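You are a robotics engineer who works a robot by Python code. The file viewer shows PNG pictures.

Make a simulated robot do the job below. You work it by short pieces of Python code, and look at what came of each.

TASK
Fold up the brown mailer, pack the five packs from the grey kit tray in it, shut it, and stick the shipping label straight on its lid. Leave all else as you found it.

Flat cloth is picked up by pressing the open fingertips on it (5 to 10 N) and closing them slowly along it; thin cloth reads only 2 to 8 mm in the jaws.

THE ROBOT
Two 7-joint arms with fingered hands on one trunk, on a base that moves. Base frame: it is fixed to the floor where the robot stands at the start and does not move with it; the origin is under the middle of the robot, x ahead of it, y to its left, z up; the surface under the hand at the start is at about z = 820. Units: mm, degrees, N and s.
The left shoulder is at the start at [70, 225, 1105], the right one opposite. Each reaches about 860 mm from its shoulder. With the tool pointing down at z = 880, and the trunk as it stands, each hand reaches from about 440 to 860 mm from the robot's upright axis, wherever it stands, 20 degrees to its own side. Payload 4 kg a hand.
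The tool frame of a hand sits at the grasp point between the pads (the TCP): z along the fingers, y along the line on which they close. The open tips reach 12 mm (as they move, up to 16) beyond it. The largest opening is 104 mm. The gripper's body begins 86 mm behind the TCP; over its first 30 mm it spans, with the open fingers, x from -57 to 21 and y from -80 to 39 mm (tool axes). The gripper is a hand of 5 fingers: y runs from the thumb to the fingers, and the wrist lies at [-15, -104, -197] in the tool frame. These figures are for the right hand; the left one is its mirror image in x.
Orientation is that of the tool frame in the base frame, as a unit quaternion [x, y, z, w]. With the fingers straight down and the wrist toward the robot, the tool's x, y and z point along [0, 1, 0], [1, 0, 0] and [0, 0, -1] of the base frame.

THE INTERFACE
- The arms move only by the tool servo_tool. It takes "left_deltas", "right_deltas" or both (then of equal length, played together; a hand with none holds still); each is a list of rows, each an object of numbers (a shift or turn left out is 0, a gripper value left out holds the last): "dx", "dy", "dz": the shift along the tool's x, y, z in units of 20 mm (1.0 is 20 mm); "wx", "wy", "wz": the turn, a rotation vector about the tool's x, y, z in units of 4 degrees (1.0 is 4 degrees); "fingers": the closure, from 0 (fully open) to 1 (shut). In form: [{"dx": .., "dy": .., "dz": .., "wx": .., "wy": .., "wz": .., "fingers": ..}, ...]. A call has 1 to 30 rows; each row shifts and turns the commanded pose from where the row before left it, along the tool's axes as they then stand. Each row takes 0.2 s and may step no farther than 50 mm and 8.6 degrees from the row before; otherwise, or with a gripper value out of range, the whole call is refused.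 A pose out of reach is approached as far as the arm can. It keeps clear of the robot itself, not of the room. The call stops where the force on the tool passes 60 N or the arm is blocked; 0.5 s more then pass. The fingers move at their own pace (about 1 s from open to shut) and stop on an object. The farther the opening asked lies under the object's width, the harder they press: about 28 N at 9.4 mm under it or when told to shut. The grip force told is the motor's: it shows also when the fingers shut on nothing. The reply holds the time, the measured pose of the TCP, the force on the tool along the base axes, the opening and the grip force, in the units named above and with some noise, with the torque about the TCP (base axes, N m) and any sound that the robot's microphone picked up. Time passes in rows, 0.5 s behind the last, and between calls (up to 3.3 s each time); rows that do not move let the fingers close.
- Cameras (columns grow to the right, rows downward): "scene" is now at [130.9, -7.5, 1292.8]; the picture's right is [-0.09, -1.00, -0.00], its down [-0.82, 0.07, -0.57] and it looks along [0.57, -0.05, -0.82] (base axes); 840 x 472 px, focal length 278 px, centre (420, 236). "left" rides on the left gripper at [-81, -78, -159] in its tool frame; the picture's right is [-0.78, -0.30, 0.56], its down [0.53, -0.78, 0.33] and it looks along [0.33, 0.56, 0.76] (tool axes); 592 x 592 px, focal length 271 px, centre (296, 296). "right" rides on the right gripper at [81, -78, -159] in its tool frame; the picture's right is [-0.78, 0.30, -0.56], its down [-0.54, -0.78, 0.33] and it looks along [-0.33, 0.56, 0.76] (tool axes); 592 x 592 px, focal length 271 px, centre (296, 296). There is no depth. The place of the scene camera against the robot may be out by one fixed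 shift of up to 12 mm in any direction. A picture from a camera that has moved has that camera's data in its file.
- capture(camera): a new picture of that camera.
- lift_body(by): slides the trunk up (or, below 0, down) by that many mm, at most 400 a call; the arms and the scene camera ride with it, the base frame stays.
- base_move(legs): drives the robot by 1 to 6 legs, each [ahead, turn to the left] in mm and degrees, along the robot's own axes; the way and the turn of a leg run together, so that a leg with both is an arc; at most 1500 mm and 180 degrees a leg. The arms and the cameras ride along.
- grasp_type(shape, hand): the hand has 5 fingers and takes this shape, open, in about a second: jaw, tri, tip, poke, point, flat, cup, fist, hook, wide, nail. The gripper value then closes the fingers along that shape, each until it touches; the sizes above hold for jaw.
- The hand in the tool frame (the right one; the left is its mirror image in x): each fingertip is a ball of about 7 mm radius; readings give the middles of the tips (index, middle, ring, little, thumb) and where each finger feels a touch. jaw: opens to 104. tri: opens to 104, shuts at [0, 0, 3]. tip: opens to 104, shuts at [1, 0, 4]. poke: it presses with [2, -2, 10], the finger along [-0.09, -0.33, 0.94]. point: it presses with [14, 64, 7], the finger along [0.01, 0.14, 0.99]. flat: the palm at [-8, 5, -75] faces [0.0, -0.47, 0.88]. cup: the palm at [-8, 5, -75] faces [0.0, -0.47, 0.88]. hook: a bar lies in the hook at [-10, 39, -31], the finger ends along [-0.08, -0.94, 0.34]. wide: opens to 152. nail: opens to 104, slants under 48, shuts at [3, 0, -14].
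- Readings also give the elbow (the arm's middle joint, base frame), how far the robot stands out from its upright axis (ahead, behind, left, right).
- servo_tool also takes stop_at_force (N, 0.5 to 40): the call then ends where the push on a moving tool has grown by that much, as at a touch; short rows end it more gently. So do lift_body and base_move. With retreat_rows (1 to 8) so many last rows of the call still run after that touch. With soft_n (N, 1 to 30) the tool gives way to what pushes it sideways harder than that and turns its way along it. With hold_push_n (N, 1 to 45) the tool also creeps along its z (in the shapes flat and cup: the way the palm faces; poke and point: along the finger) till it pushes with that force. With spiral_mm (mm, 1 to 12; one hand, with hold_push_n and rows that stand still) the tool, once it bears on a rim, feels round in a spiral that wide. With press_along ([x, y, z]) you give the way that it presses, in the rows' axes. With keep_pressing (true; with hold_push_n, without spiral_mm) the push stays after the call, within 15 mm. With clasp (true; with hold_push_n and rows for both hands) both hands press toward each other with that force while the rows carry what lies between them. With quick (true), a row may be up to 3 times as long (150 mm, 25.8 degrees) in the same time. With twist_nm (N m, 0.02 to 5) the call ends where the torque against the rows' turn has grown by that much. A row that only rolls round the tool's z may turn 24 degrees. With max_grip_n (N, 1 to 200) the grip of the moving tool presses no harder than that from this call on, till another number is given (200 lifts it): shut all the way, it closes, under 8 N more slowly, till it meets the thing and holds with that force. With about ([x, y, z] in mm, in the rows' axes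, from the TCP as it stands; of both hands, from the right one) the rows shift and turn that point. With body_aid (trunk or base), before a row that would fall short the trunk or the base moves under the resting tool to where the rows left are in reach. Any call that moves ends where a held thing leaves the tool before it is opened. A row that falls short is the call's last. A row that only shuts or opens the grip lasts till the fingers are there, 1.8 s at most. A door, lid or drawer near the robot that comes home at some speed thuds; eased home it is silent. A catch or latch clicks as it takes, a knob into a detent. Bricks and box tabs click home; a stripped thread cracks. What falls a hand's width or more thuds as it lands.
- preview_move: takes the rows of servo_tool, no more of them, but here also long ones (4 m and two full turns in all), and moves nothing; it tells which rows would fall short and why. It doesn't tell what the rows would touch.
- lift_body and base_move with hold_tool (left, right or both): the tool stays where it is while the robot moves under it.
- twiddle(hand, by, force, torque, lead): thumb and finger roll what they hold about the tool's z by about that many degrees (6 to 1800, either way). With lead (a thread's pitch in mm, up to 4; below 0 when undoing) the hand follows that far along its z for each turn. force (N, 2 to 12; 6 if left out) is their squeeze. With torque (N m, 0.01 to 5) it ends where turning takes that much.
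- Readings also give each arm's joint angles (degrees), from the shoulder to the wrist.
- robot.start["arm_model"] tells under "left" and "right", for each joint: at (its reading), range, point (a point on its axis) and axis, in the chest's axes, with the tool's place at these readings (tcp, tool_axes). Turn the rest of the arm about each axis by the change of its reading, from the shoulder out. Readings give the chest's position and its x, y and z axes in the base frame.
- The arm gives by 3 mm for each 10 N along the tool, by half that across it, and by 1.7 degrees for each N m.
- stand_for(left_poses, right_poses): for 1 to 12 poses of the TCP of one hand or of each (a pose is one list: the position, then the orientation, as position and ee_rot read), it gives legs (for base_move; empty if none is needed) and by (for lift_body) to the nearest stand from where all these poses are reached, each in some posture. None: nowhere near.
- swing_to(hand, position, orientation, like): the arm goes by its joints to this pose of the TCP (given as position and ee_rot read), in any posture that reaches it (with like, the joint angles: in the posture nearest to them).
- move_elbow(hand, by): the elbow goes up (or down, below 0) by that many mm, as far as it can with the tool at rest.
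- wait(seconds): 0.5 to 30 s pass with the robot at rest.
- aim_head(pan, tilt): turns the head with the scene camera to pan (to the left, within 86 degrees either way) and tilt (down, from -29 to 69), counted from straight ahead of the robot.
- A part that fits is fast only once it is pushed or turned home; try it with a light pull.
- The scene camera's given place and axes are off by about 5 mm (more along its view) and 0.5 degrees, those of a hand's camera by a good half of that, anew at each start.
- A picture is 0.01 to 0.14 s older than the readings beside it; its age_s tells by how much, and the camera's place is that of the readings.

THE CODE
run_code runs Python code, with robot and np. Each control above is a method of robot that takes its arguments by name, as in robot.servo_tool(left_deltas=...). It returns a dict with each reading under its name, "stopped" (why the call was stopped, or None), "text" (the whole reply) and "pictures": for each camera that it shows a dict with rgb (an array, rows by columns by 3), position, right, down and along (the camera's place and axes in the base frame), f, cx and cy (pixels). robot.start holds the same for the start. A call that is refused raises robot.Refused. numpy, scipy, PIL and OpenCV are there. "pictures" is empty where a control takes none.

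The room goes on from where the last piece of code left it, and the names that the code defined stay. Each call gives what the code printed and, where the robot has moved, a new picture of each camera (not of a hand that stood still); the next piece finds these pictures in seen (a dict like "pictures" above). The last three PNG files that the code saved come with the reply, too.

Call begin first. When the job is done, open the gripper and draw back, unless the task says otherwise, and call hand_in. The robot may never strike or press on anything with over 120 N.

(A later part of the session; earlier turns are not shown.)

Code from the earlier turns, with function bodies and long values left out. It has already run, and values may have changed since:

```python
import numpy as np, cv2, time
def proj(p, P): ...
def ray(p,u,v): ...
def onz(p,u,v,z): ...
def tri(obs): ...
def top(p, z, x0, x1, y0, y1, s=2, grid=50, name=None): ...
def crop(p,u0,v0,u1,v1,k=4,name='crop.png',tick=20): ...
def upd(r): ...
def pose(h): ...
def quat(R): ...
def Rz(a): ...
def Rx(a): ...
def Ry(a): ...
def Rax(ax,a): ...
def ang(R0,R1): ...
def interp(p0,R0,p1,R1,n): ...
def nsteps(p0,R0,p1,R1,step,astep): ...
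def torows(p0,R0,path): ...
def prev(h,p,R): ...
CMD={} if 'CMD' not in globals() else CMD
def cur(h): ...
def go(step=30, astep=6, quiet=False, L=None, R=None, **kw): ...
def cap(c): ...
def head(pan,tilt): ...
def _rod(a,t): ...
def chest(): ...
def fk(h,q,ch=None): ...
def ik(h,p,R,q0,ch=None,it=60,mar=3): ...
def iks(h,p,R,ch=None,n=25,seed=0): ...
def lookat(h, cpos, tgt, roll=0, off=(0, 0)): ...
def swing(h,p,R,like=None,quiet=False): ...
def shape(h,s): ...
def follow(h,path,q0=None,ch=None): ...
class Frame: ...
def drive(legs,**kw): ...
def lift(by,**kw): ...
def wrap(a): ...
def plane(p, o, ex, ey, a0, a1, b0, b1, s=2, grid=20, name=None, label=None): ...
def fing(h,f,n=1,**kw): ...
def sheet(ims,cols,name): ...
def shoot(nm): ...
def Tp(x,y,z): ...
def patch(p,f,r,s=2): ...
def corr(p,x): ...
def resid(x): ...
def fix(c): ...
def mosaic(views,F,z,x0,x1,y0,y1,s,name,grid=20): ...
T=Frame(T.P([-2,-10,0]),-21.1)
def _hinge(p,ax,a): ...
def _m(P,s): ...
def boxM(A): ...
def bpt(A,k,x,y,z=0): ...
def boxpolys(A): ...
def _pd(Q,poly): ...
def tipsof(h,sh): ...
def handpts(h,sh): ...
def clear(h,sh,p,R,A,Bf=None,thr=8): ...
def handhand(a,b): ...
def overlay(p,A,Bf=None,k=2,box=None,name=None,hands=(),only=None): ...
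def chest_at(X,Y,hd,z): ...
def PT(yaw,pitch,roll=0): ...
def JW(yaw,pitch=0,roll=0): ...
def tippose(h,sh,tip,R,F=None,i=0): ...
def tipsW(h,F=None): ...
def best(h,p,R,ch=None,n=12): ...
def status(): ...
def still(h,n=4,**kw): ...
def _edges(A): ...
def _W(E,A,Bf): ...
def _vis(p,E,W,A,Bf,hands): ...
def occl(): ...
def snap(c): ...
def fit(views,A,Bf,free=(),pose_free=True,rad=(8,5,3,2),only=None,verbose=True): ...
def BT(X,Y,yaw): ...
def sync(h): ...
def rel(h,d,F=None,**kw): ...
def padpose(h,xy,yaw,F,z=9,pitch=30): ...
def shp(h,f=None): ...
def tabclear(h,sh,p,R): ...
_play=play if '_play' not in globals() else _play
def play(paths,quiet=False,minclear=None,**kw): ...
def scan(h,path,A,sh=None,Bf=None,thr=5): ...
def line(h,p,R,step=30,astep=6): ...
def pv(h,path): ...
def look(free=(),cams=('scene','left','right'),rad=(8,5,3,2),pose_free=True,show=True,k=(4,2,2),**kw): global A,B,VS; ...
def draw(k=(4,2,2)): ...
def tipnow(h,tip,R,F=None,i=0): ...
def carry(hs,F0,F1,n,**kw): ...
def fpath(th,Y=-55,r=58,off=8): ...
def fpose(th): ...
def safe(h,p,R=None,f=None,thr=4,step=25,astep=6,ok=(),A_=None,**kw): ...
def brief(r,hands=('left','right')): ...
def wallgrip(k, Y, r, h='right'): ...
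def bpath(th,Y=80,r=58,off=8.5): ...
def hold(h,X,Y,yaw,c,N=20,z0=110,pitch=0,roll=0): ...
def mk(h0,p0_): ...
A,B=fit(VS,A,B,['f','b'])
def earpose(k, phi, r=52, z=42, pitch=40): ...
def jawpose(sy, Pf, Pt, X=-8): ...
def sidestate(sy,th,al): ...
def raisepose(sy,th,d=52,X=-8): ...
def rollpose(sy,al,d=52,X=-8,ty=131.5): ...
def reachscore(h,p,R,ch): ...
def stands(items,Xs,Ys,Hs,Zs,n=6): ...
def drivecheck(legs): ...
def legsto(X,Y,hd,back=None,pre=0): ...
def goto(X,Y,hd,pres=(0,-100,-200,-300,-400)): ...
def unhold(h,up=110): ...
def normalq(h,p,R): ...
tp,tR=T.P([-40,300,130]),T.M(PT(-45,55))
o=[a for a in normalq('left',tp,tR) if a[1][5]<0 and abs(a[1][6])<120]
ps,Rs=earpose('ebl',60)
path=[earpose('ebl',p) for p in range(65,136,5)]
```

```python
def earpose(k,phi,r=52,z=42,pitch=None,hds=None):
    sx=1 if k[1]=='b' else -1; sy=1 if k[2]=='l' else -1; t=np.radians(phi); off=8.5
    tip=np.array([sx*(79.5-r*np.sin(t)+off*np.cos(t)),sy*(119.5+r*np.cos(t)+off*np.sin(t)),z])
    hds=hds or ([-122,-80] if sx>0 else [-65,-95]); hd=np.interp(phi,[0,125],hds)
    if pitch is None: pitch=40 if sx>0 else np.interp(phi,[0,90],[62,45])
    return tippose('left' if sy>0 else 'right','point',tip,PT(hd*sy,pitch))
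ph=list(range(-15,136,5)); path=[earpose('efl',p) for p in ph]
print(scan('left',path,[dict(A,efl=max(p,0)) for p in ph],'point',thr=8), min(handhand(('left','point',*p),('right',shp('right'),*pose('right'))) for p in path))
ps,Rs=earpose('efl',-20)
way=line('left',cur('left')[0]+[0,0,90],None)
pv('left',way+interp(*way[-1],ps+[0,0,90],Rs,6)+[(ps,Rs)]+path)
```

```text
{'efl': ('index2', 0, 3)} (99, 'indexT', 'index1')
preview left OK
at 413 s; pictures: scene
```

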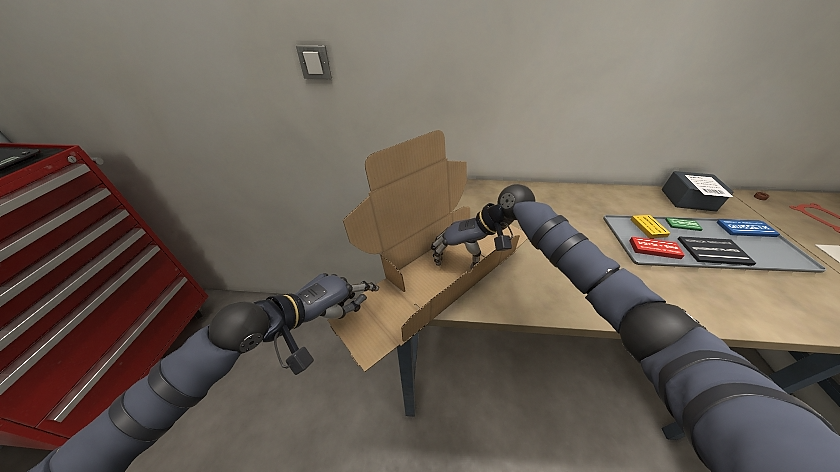

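```python
safe('left',cur('left')[0]+[0,0,70],quiet=True); safe('left',ps+[0,0,65],Rs,quiet=True); sync('left'); safe('left',ps,Rs); status()
if pv('left',path):
    play({'left':path[:13]}); play({'left':path[13:]}); still('left',4)
    A['efl']=128; look(free=['efl','f'],rad=(12,8,5,3,2),show=False)
    rel('left',[0,80,10],F=B,step=8)
    A['efl']=90; look(free=['efl','ebl','b','f'],rad=(16,10,5,3,2),show=False); overlay(VS[2],A,k=2,name='a.png'); status()
```

```text
preview left OK
preview left OK
preview left OK
t=418.2
  l T=[-118.4  -52.2   42.2] F=[-0.8  0.7  0.8] op=0.0 gf=0.0
  right_still pressing with: 16 | right_touch: [[9.4, 46.9, 11.0], [-7.6, 41.9, 10.6], -, -, [3.2, -50.1, 9.9]]
robot T [-474.2 -115.5] 4.7 chest z 1158.7
  left T [-118.4  -52.2   42.2] q [27.7, 24.4, -56.7, 139.1, 14.2, -102.3, 45.7] el [-282.   245.9   70.5] point
  right T [ 155.  -156.7   12.2] q [56.2, 22.1, -49.0, 66.1, 78.0, -72.6, -49.4] el [-110.4 -422.6  175. ] jaw
preview left OK
t=421.3
  l T=[-71.5  -3.6  33.9] F=[-8.6 -1.5  2.9] op=95.8 gf=0.0
  left_touch: [[-10.6, 62.1, 8.4], -, -, -, -] | right_still pressing with: 16 | right_touch: [[10.2, 45.9, 11.3], [-8.0, 43.4, 11.3], -, -, [2.9, -49.5, 10.5]]
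t=425.4
  l T=[ 10.1 -27.2  26.6] F=[-10.4  10.2   7.5] op=95.8 gf=0.1
  left_touch: [[-7.9, 66.5, 3.2], [18.4, 25.0, -29.2], [24.5, 16.1, -31.1], -, -] | right_still pressing with: 16 | right_touch: [[9.6, 45.2, 10.4], [-7.5, 38.6, 11.9], -, -, [-0.8, -51.5, 10.0]]
t=426.7
  l T=[ 10.  -28.8  27.7] F=[-11.2  11.3   7.5] op=95.8 gf=0.0
  left_touch: [[-8.8, 66.7, 3.5], [17.5, 25.5, -28.9], [25.0, 17.1, -31.0], -, -] | right_still pressing with: 16 | right_touch: [[8.5, 45.0, 10.9], [-8.1, 39.2, 10.7], -, -, [-0.7, -51.1, 9.3]]
fit T [ 131.  -114.4] yaw 43.2 {'efl': (134.4, 10), 'f': (81.0, 27)} n 189 inl 0.65
t=429.3
  l T=[-44.2  25.   33.6] F=[-0.7  1.1 -0.2] op=0.0 gf=0.1
  right_still pressing with: 16 | right_touch: [[10.4, 44.9, 11.6], [-6.4, 38.7, 10.7], -, -, [0.3, -51.2, 10.2]]
fit T [ 135.  -113.7] yaw 41.6 {'efl': (96.0, 12), 'ebl': (88.5, 11), 'b': (80.2, 6), 'f': (76.4, 35)} n 234 inl 0.62
robot T [-474.2 -115.5] 4.7 chest z 1160.2
  left T [-44.2  25.   33.6] q [27.7, 55.5, -48.0, 126.5, 53.6, -43.0, 4.2] el [-339.4  384.5  168.5] point
  right T [ 157.1 -156.6   11.7] q [56.2, 22.1, -48.9, 65.9, 78.0, -72.5, -49.7] el [-111.1 -421.8  178.8] jaw
at 429 s; pictures: scene, left, a.png
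```

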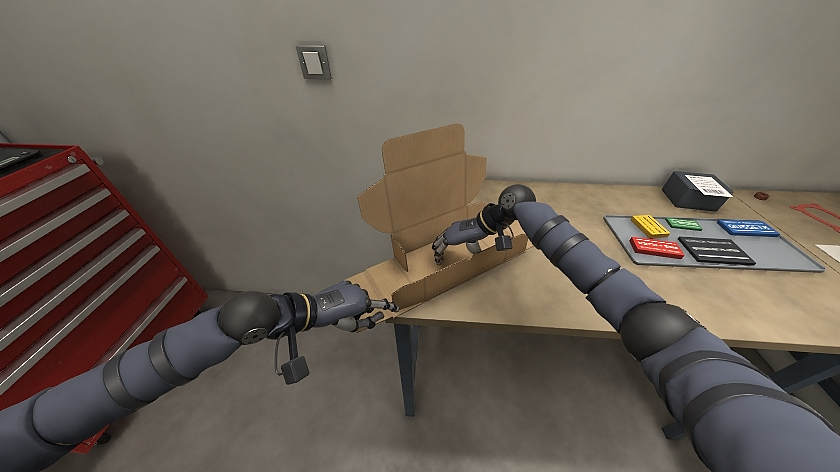

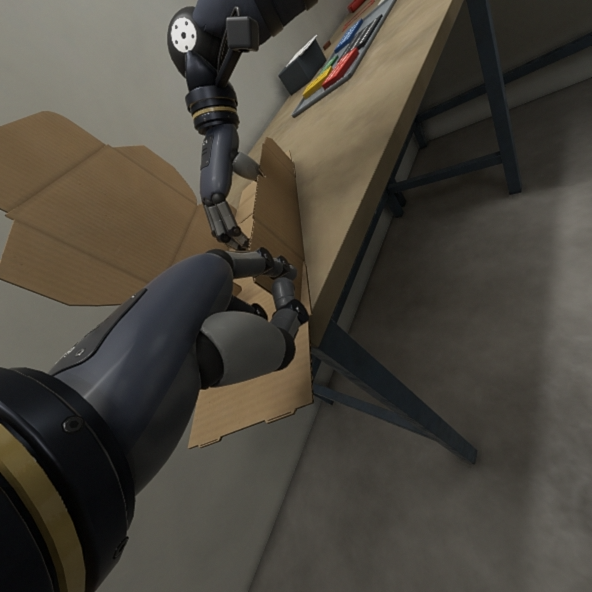

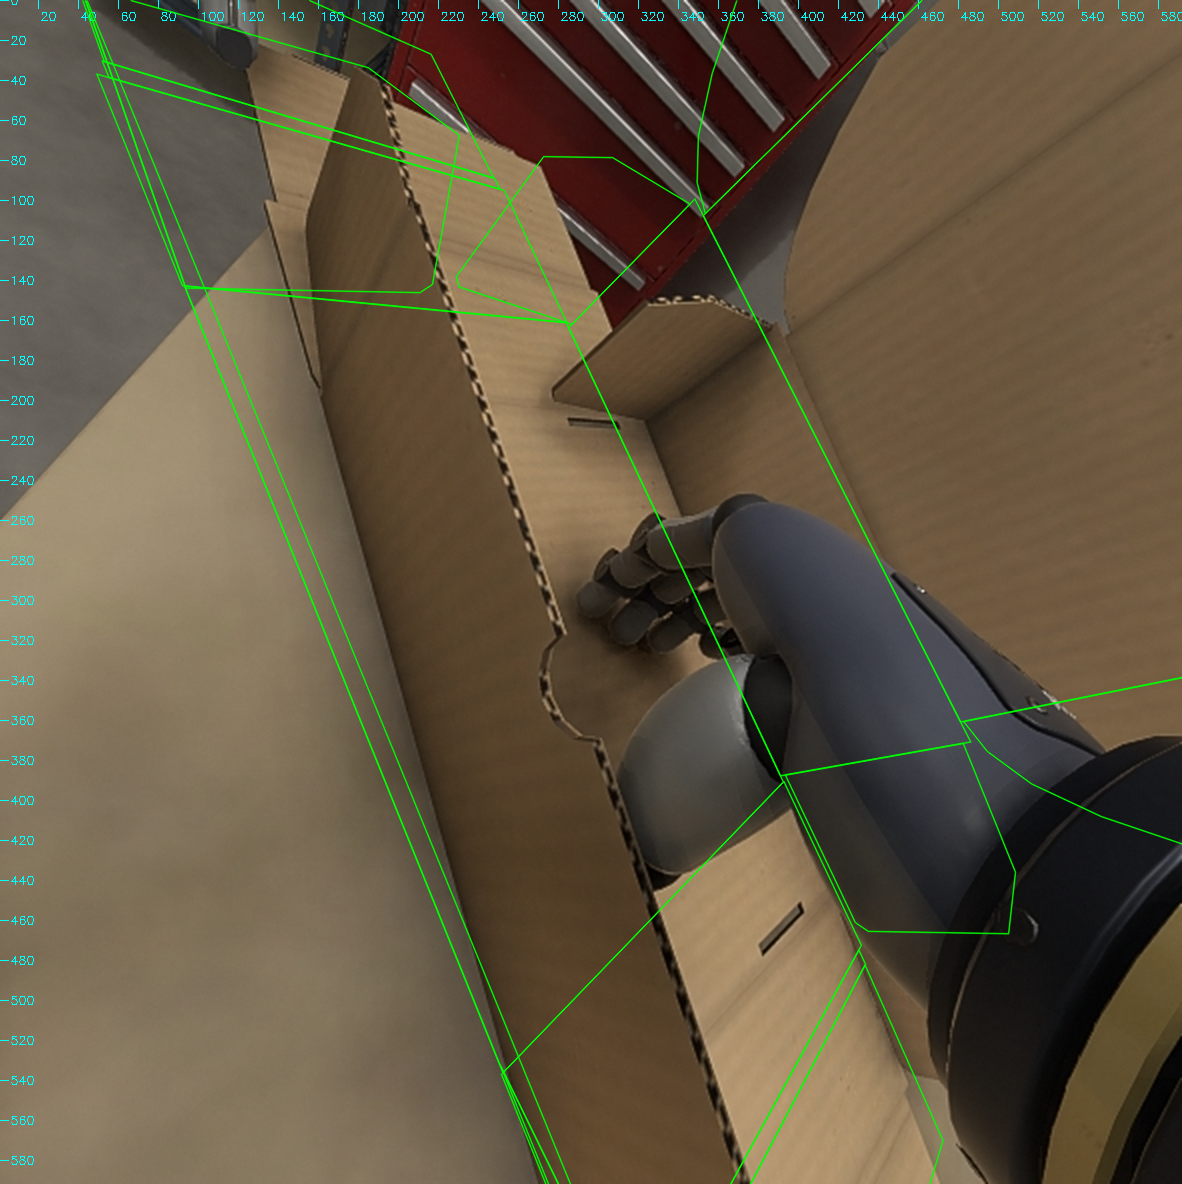

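```python
rel('left',[-30,60,40],quiet=True)
VS=[snap(c) for c in('scene','left','right')]
def multi(A0,starts,free,**kw):
    out=[]
    for F,dA in starts:
        import io,contextlib; s=io.StringIO()
        with contextlib.redirect_stdout(s): a,f=fit(VS,dict(A0,**dA),F,free,**kw)
        t=s.getvalue().split(); out.append((float(t[-1])*int(t[-3]),a,f,s.getvalue().strip()))
    out.sort(key=lambda o:-o[0])
    for o in out[:3]: print(round(o[0]),o[3])
    return out[0][1],out[0][2]
A,B=multi(A,[(BT(x,y,yw),dict(efl=12,f=100)) for x,y,yw in((160,-135,25),(165,-150,25),(160,-140,32),(150,-130,20))],['efl','ebl','b','f'],rad=(25,16,10,5,3,2))
draw()
```

```text
526 fit T [ 172.8 -138.8] yaw 34.6 {'efl': (8.5, 39), 'ebl': (90.0, 35), 'b': (80.7, 10), 'f': (95.4, 126)} n 619 inl 0.85
507 fit T [ 172.8 -138.8] yaw 34.6 {'efl': (8.4, 40), 'ebl': (90.0, 34), 'b': (80.7, 14), 'f': (95.4, 109)} n 618 inl 0.82
507 fit T [ 172.8 -138.8] yaw 34.6 {'efl': (8.4, 40), 'ebl': (90.0, 35), 'b': (80.7, 14), 'f': (95.4, 109)} n 618 inl 0.82
at 430 s; pictures: scene, left, a.png, b.png, c.png
```

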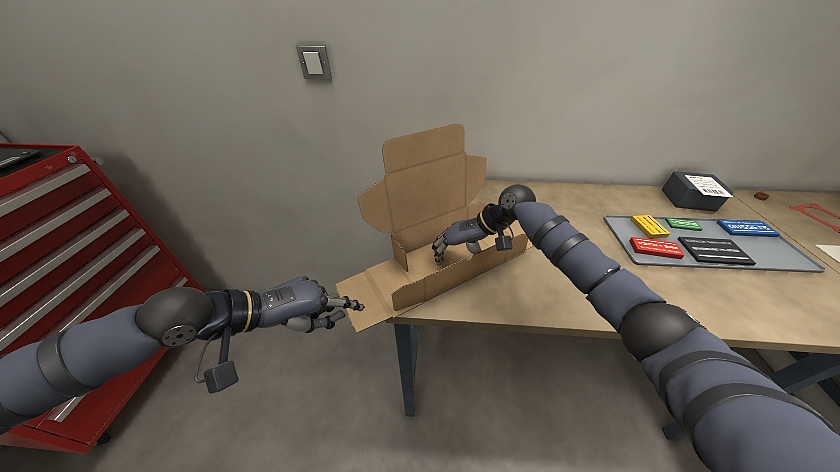

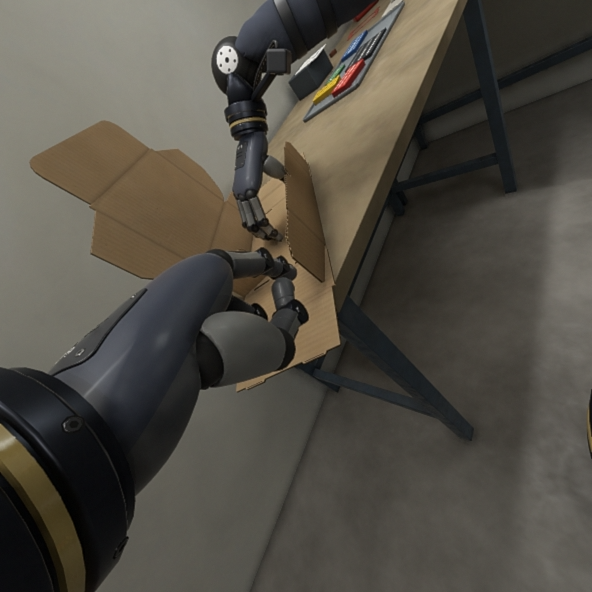

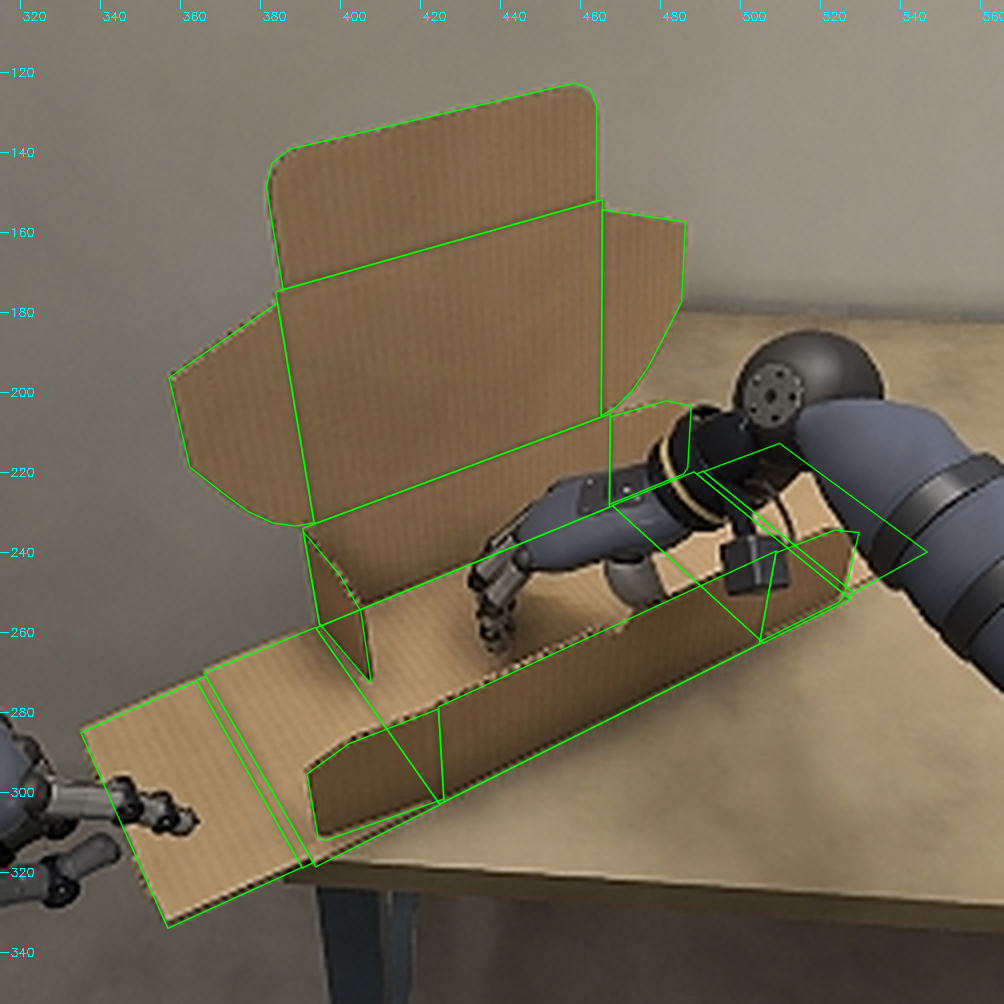

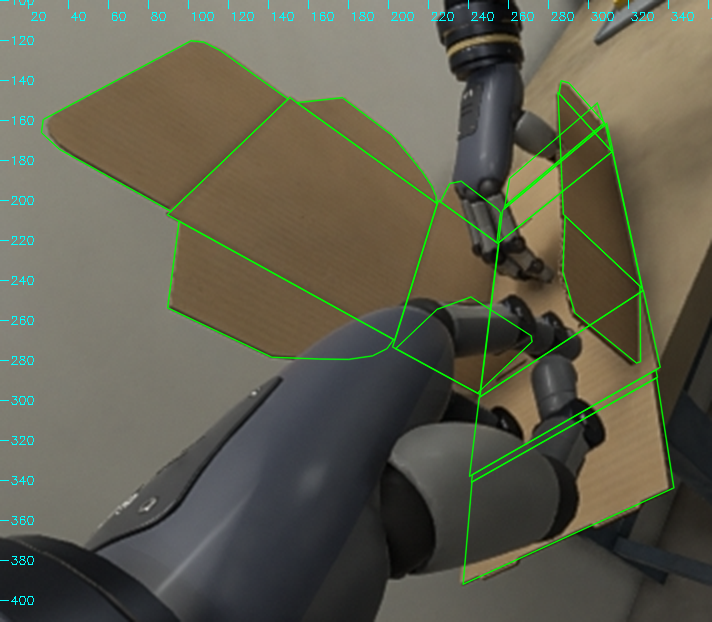

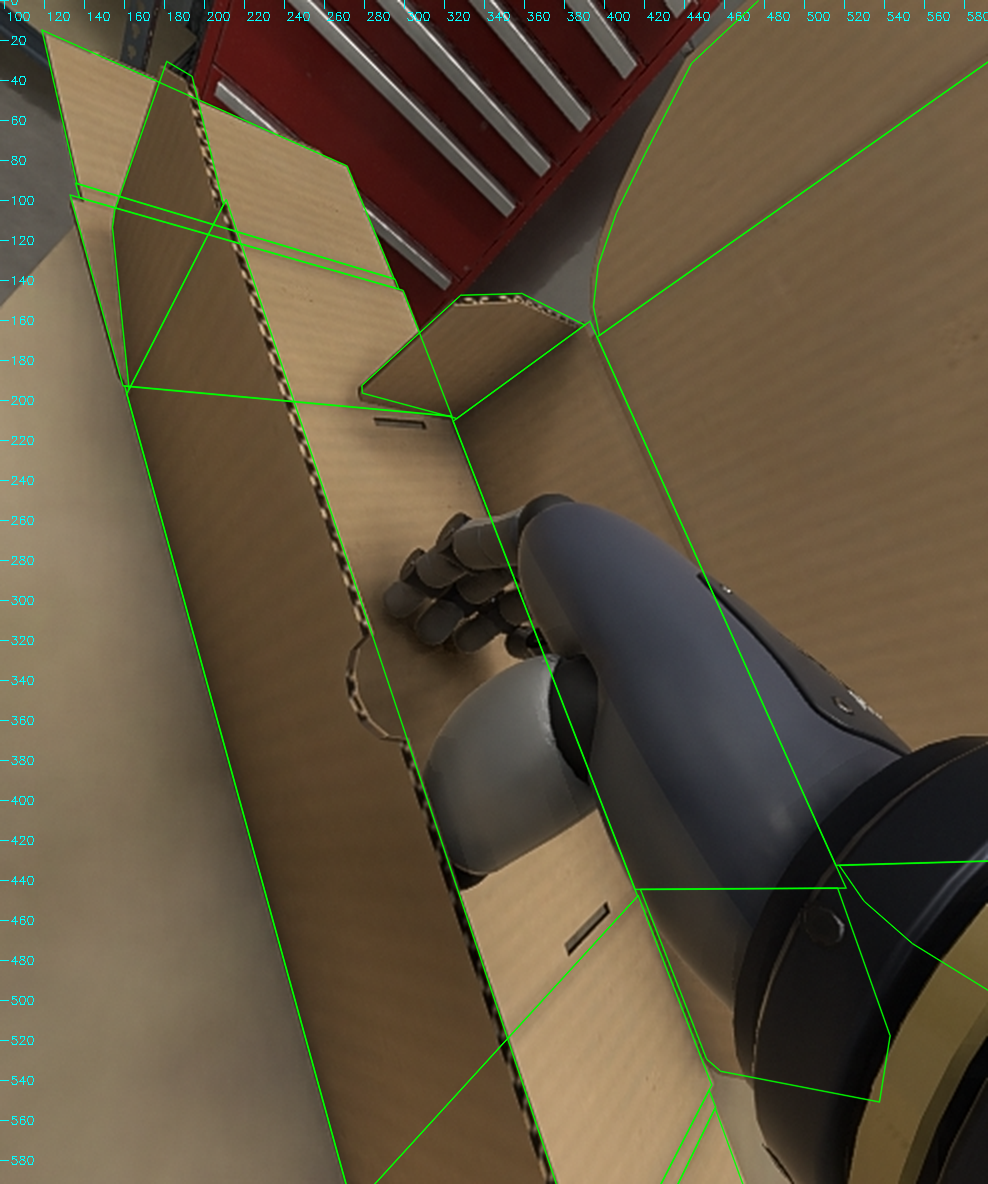

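```python
CMD.pop('right',None); p,R=pose('right'); _play({'right':[(p+[0,0,d],R) for d in (8,16,24,30)]},quiet=True); sync('right'); print(B.ip(pose('right')[0]))
look(free=['efl','f'],show=False)
Rr=B.M(JW(10))
print(clear('right',0.55,B.P([-25,-20,28]),Rr,A,thr=15))
go(R=(B.P([-22,-25,30]),Rr,0.55),step=10,astep=4); sync('right')
go(R=(B.P([-25,-25,20]),Rr),step=5)
for X in(-36,-39,-42): print(X,clear('right',0.55,B.P([X,-25,13]),Rr,dict(A,f=87),thr=15))
look(free=['efl','f'],show=False); overlay(VS[1],A,k=3,name='a.png',hands=[('right',0.55,*pose('right'))]);
```

```text
[-25.6  -6.5  32.2]
fit T [ 172.2 -138.9] yaw 34.6 {'efl': (8.7, 48), 'f': (94.0, 130)} n 639 inl 0.87
[('f', 'thumb1', 5)]
t=434.5
  r T=[ 168.6 -170.3   30.5] F=[ 0.7 -0.3  0. ] op=46.8 gf=0.2
t=436.0
  r T=[ 164.5 -174.5   20.2] F=[-0.6 -0.2  0. ] op=46.4 gf=0.1
-36 [('floor', 'middleT', 0), ('f', 'thumb1', 1), ('table', 'middleT', 2)]
-39 [('floor', 'middleT', 0), ('f', 'thumb1', -2), ('table', 'middleT', 2)]
-42 [('floor', 'middleT', 0), ('f', 'thumb1', -5), ('table', 'middleT', 2)]
fit T [ 174.3 -138.4] yaw 34.7 {'efl': (8.2, 32), 'f': (88.3, 132)} n 616 inl 0.88
at 436 s; pictures: scene, right, a.png
```

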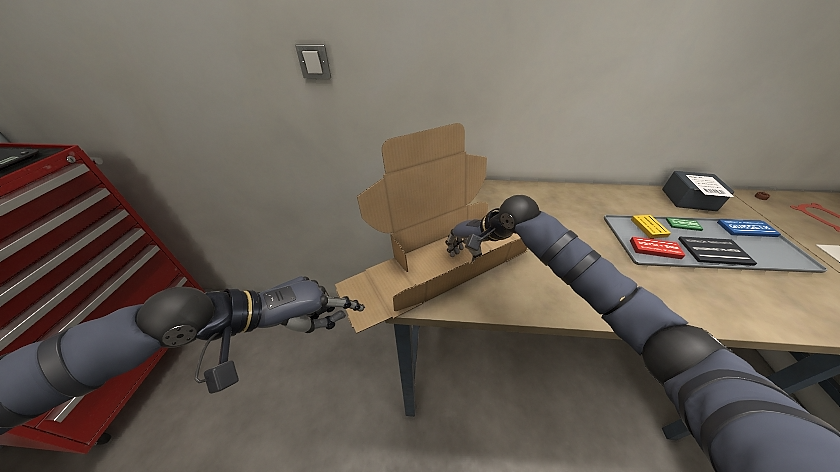

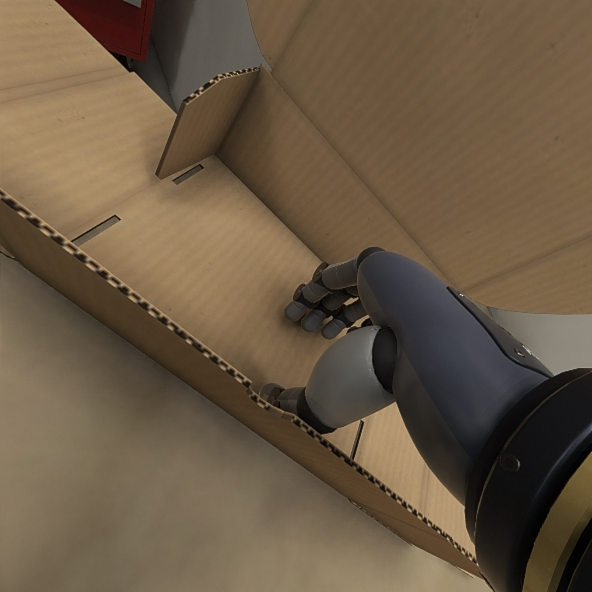

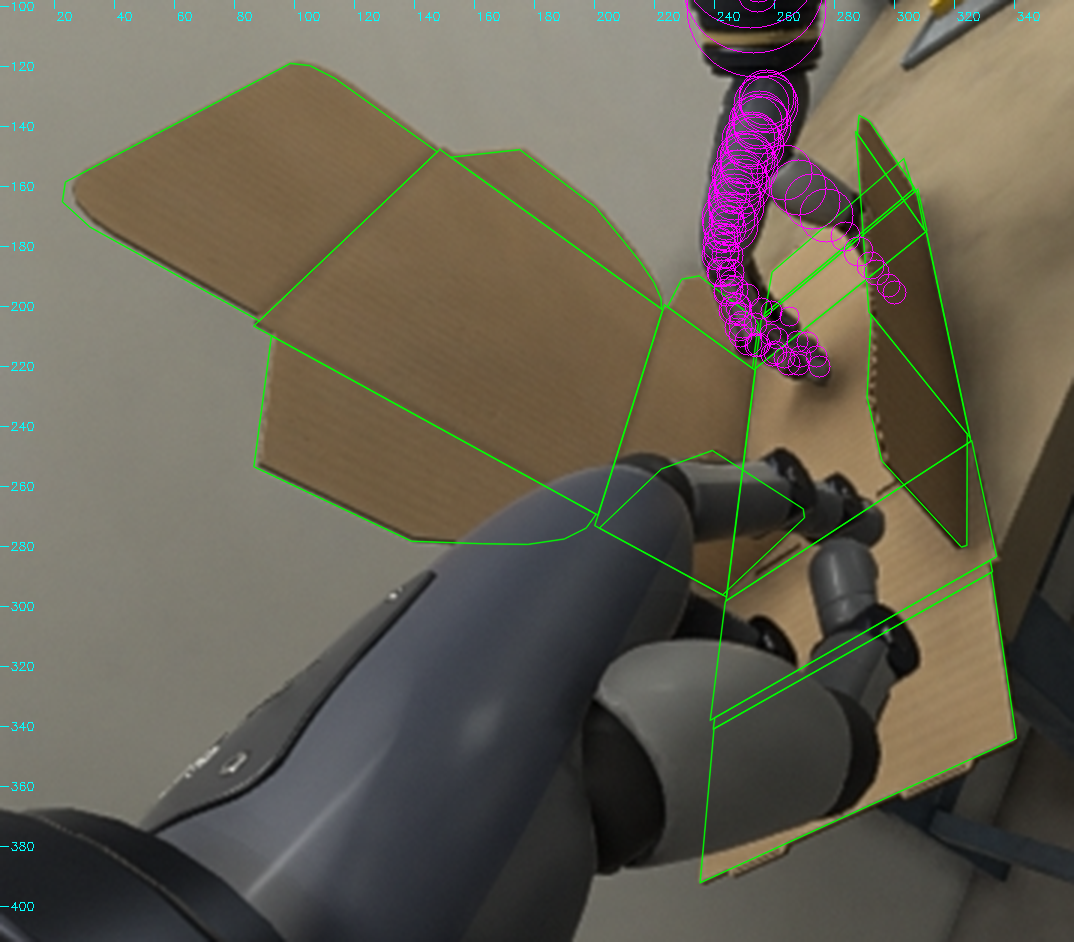

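```python
go(R=(B.P([-39,-25,19]),Rr),step=3)
go(R=(B.P([-39,-25,5]),Rr),step=2,stop_at_force=3,quiet=True); still('right',8,hold_push_n=18,keep_pressing=True); print(tipsW('right',B))
look(free=['efl','f'],show=False); overlay(VS[1],A,k=3,name='a.png')
def ep(k,p): return earpose(k,p,r=57,z=np.interp(p,[10,70],[22,42]),pitch=40,hds=[-62,-95])
ph=list(range(-5,136,5)); path=[ep('efl',p) for p in ph]
print(scan('left',path,[dict(A,efl=max(p,8)) for p in ph],'point',thr=8), min(handhand(('left','point',*p),('right',shp('right'),*pose('right'))) for p in path))
ps,Rs=ep('efl',-10)
safe('left',ps+[0,0,80],Rs,quiet=True); sync('left'); safe('left',ps,Rs); status()
if pv('left',path):
    r=play({'left':path[:11]},stop_at_force=4); still('left',3)
    A['efl']=45; look(free=['efl','f'],rad=(16,10,5,3,2),show=False); overlay(VS[0],A,k=4,name='b.png')
```

```text
t=437.1
  r T=[ 157.2 -182.7   19.4] F=[ 0.6  0.6 -0.1] op=47.4 gf=0.0
t=438.6 STOP stopped in row 5 (right hand): the force on the tool changed by as much as was asked; the 
  r T=[ 154.6 -182.2   13.5] F=[-0.6  0.3  0.9] op=47.4 gf=0.0
  right_touch: [-, [-8.0, 29.4, 11.9], -, -, -]
t=440.4
  r T=[ 154.4 -182.    13.4] F=[ 0.  -0.7 15.5] op=46.7 gf=0.2
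  right_still pressing with: 18 | right_touch: [[10.2, 31.8, 13.0], [-6.3, 29.1, 11.5], -, -, [3.7, -35.0, 11.8]]
[[-12.4 -13.5   9.3]
 [ -8.9 -29.9   9.1]
 [ -5.9 -45.8  13.9]
 [ -1.  -59.6  25.5]
 [-72.6 -29.8  10.5]]
fit T [ 166.4 -145.6] yaw 34.1 {'efl': (8.3, 30), 'f': (85.1, 134)} n 623 inl 0.87
{'efl': ('indexT', -1, 3), 'ebl': ('ring1', 5, 28)} (89, 'indexT', 'index1')
preview left OK
preview left OK
t=444.2
  l T=[-60.1 -14.9  -0.5] F=[ 0.4 -0.4 -0.2] op=0.0 gf=0.1
  right_still pressing with: 18 | right_touch: [[10.3, 31.3, 11.7], [-8.6, 29.3, 11.5], -, -, [4.1, -34.9, 12.3]]
robot T [-474.2 -115.5] 4.7 chest z 1158.4
  left T [-60.1 -14.9  -0.5] q [10.4, 41.9, -47.2, 132.3, 5.3, -52.3, 36.1] el [-379.4  325.3   89.6] point
  right T [ 155.3 -181.7   14.2] q [50.0, 29.3, -49.2, 84.3, 54.6, -65.0, -1.6] el [-141.5 -462.4  156. ] jaw
preview left OK
t=447.5
  l T=[-1.3 17.5 10.2] F=[-1.  -0.4 -1.5] op=95.8 gf=0.0
  left_touch: [[-9.9, 68.4, 6.6], -, -, -, -] | right_still pressing with: 18 | right_touch: [[9.9, 32.3, 12.3], [-9.7, 29.3, 11.7], -, -, [4.0, -34.8, 12.1]]
t=449.3
  l T=[-1.3 17.3  9.8] F=[-1.1  0.2 -0.2] op=95.8 gf=0.0
  left_touch: [[-10.0, 70.1, 4.1], -, -, -, -] | right_still pressing with: 18 | right_touch: [-, [-7.8, 28.7, 11.8], -, -, [3.7, -34.5, 11.8]]
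fit T [ 165.6 -146.8] yaw 34.2 {'efl': (46.4, 32), 'f': (87.9, 92)} n 547 inl 0.79
at 449 s; pictures: scene, right, left, a.png, b.png
```

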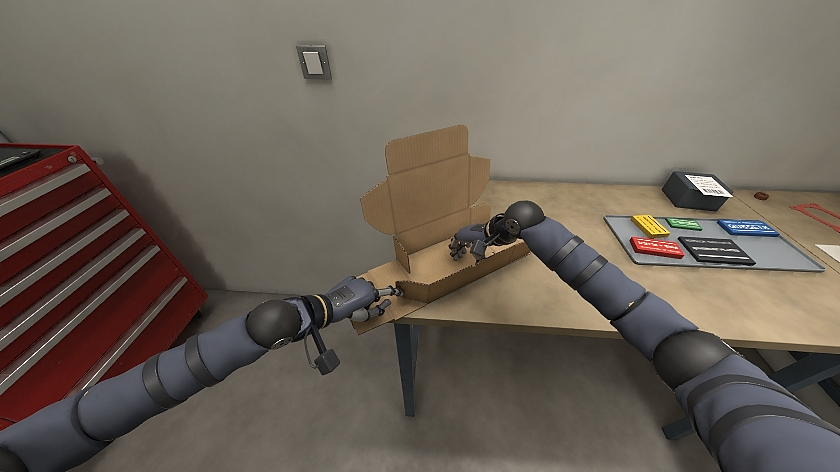

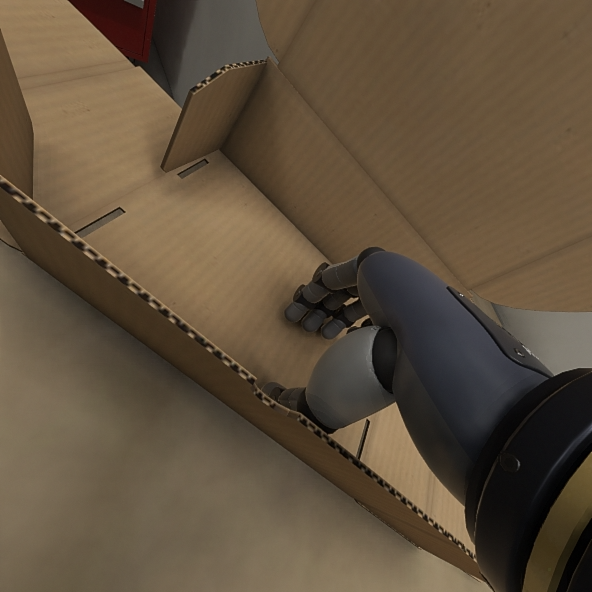

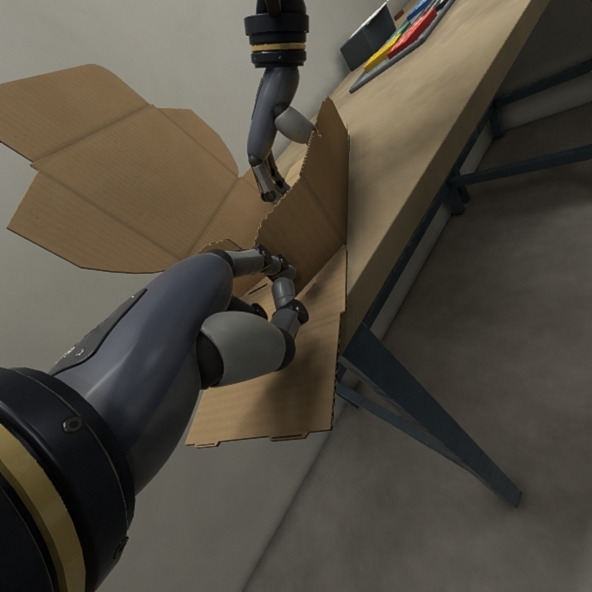

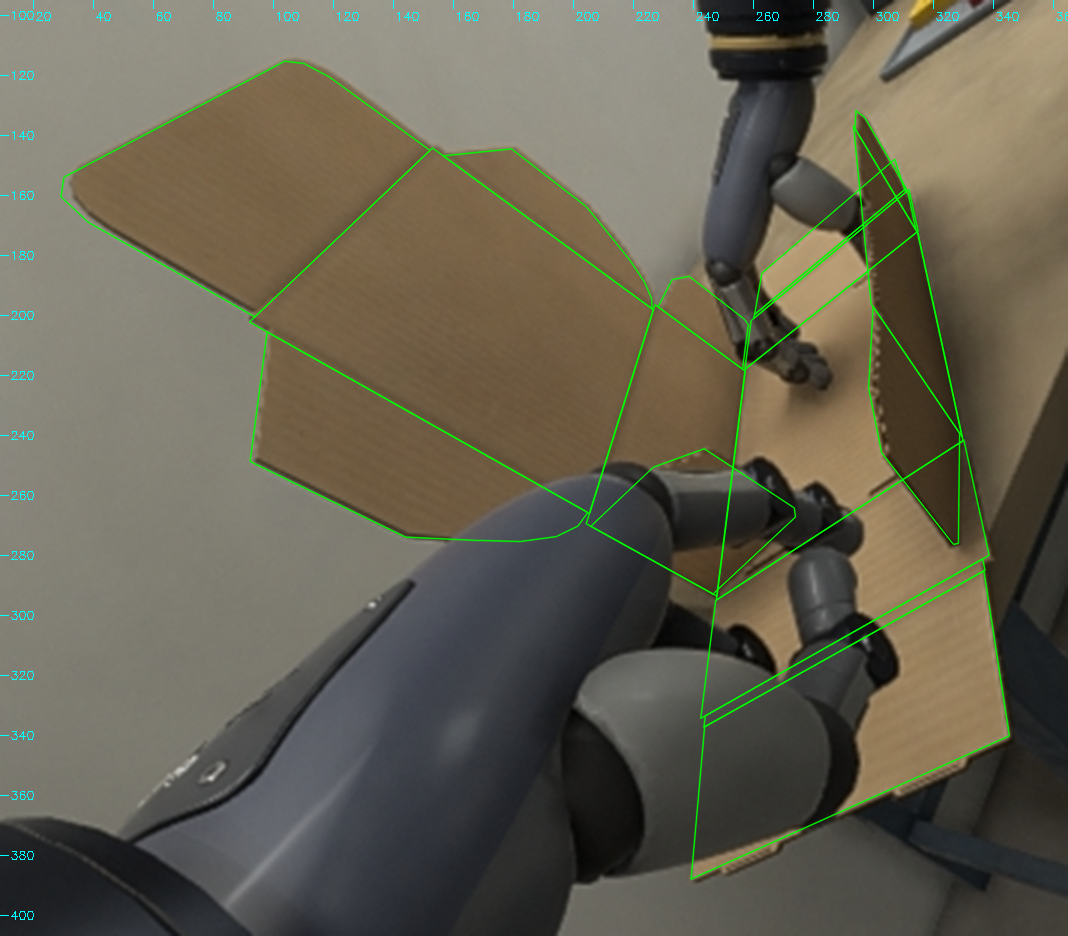

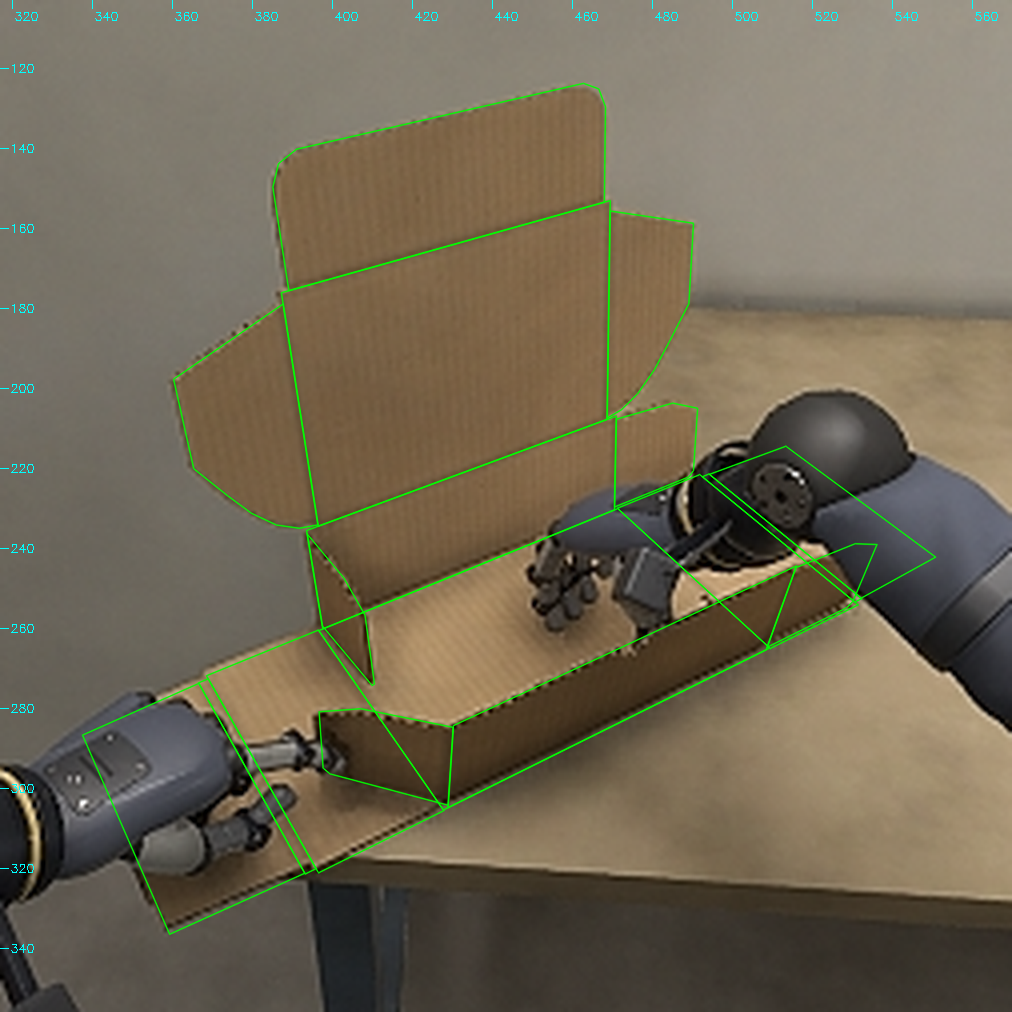

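```python
def ep(k,p): return earpose(k,p,r=57,z=np.interp(p,[10,70],[22,42]),pitch=40,hds=[-62,-90])
path=[ep('efl',p) for p in range(50,133,4)]
r=play({'left':path},stop_at_force=5); still('left',4)
A['efl']=125; look(free=['efl','f'],rad=(12,8,5,3,2),show=False)
rel('left',[0,80,10],F=B,step=8)
A['efl']=90; look(free=['efl','ebl','b','f'],rad=(16,10,5,3,2),show=False); overlay(VS[2],A,k=2,name='a.png'); overlay(VS[0],A,k=4,name='b.png'); status()
```

```text
t=454.0
  l T=[ 65.4 -30.8  20. ] F=[0.1 1.1 0.3] op=0.0 gf=0.1
  left_touch: [[-19.0, 68.4, 5.4], -, -, -, -] | right_still pressing with: 18 | right_touch: [[10.5, 31.6, 11.8], [-8.9, 29.5, 12.0], -, -, [4.2, -36.4, 11.9]]
t=455.2
  l T=[ 66.9 -31.6  19.8] F=[-0.3  1.3 -0.4] op=96.2 gf=0.0
  left_touch: [[-19.3, 67.7, 6.0], -, -, -, -] | right_still pressing with: 18 | right_touch: [-, [-8.8, 30.3, 12.6], -, -, [3.6, -35.0, 11.8]]
fit T [ 167.  -144.7] yaw 34.1 {'efl': (127.2, 43), 'f': (85.2, 131)} n 526 inl 0.84
t=457.8
  l T=[22.1 36.4 28.2] F=[-0.3  0.6 -0.5] op=96.2 gf=0.0
  right_still pressing with: 18 | right_touch: [-, [-9.2, 29.8, 12.1], -, -, [4.6, -34.6, 13.1]]
fit T [ 166.6 -144.5] yaw 34.1 {'efl': (89.6, 51), 'ebl': (89.7, 41), 'b': (81.6, 18), 'f': (85.3, 128)} n 633 inl 0.89
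robot T [-474.2 -115.5] 4.7 chest z 1159.7
  left T [22.1 36.4 28.2] q [46.9, 56.1, -66.3, 109.2, 84.8, -28.2, -24.1] el [-292.8  388.7  209.4] point
  right T [ 156.5 -183.    12.3] q [50.0, 29.2, -49.3, 84.3, 54.4, -64.9, -1.5] el [-143.1 -464.1  159.8] jaw
at 458 s; pictures: scene, left, a.png, b.png
```

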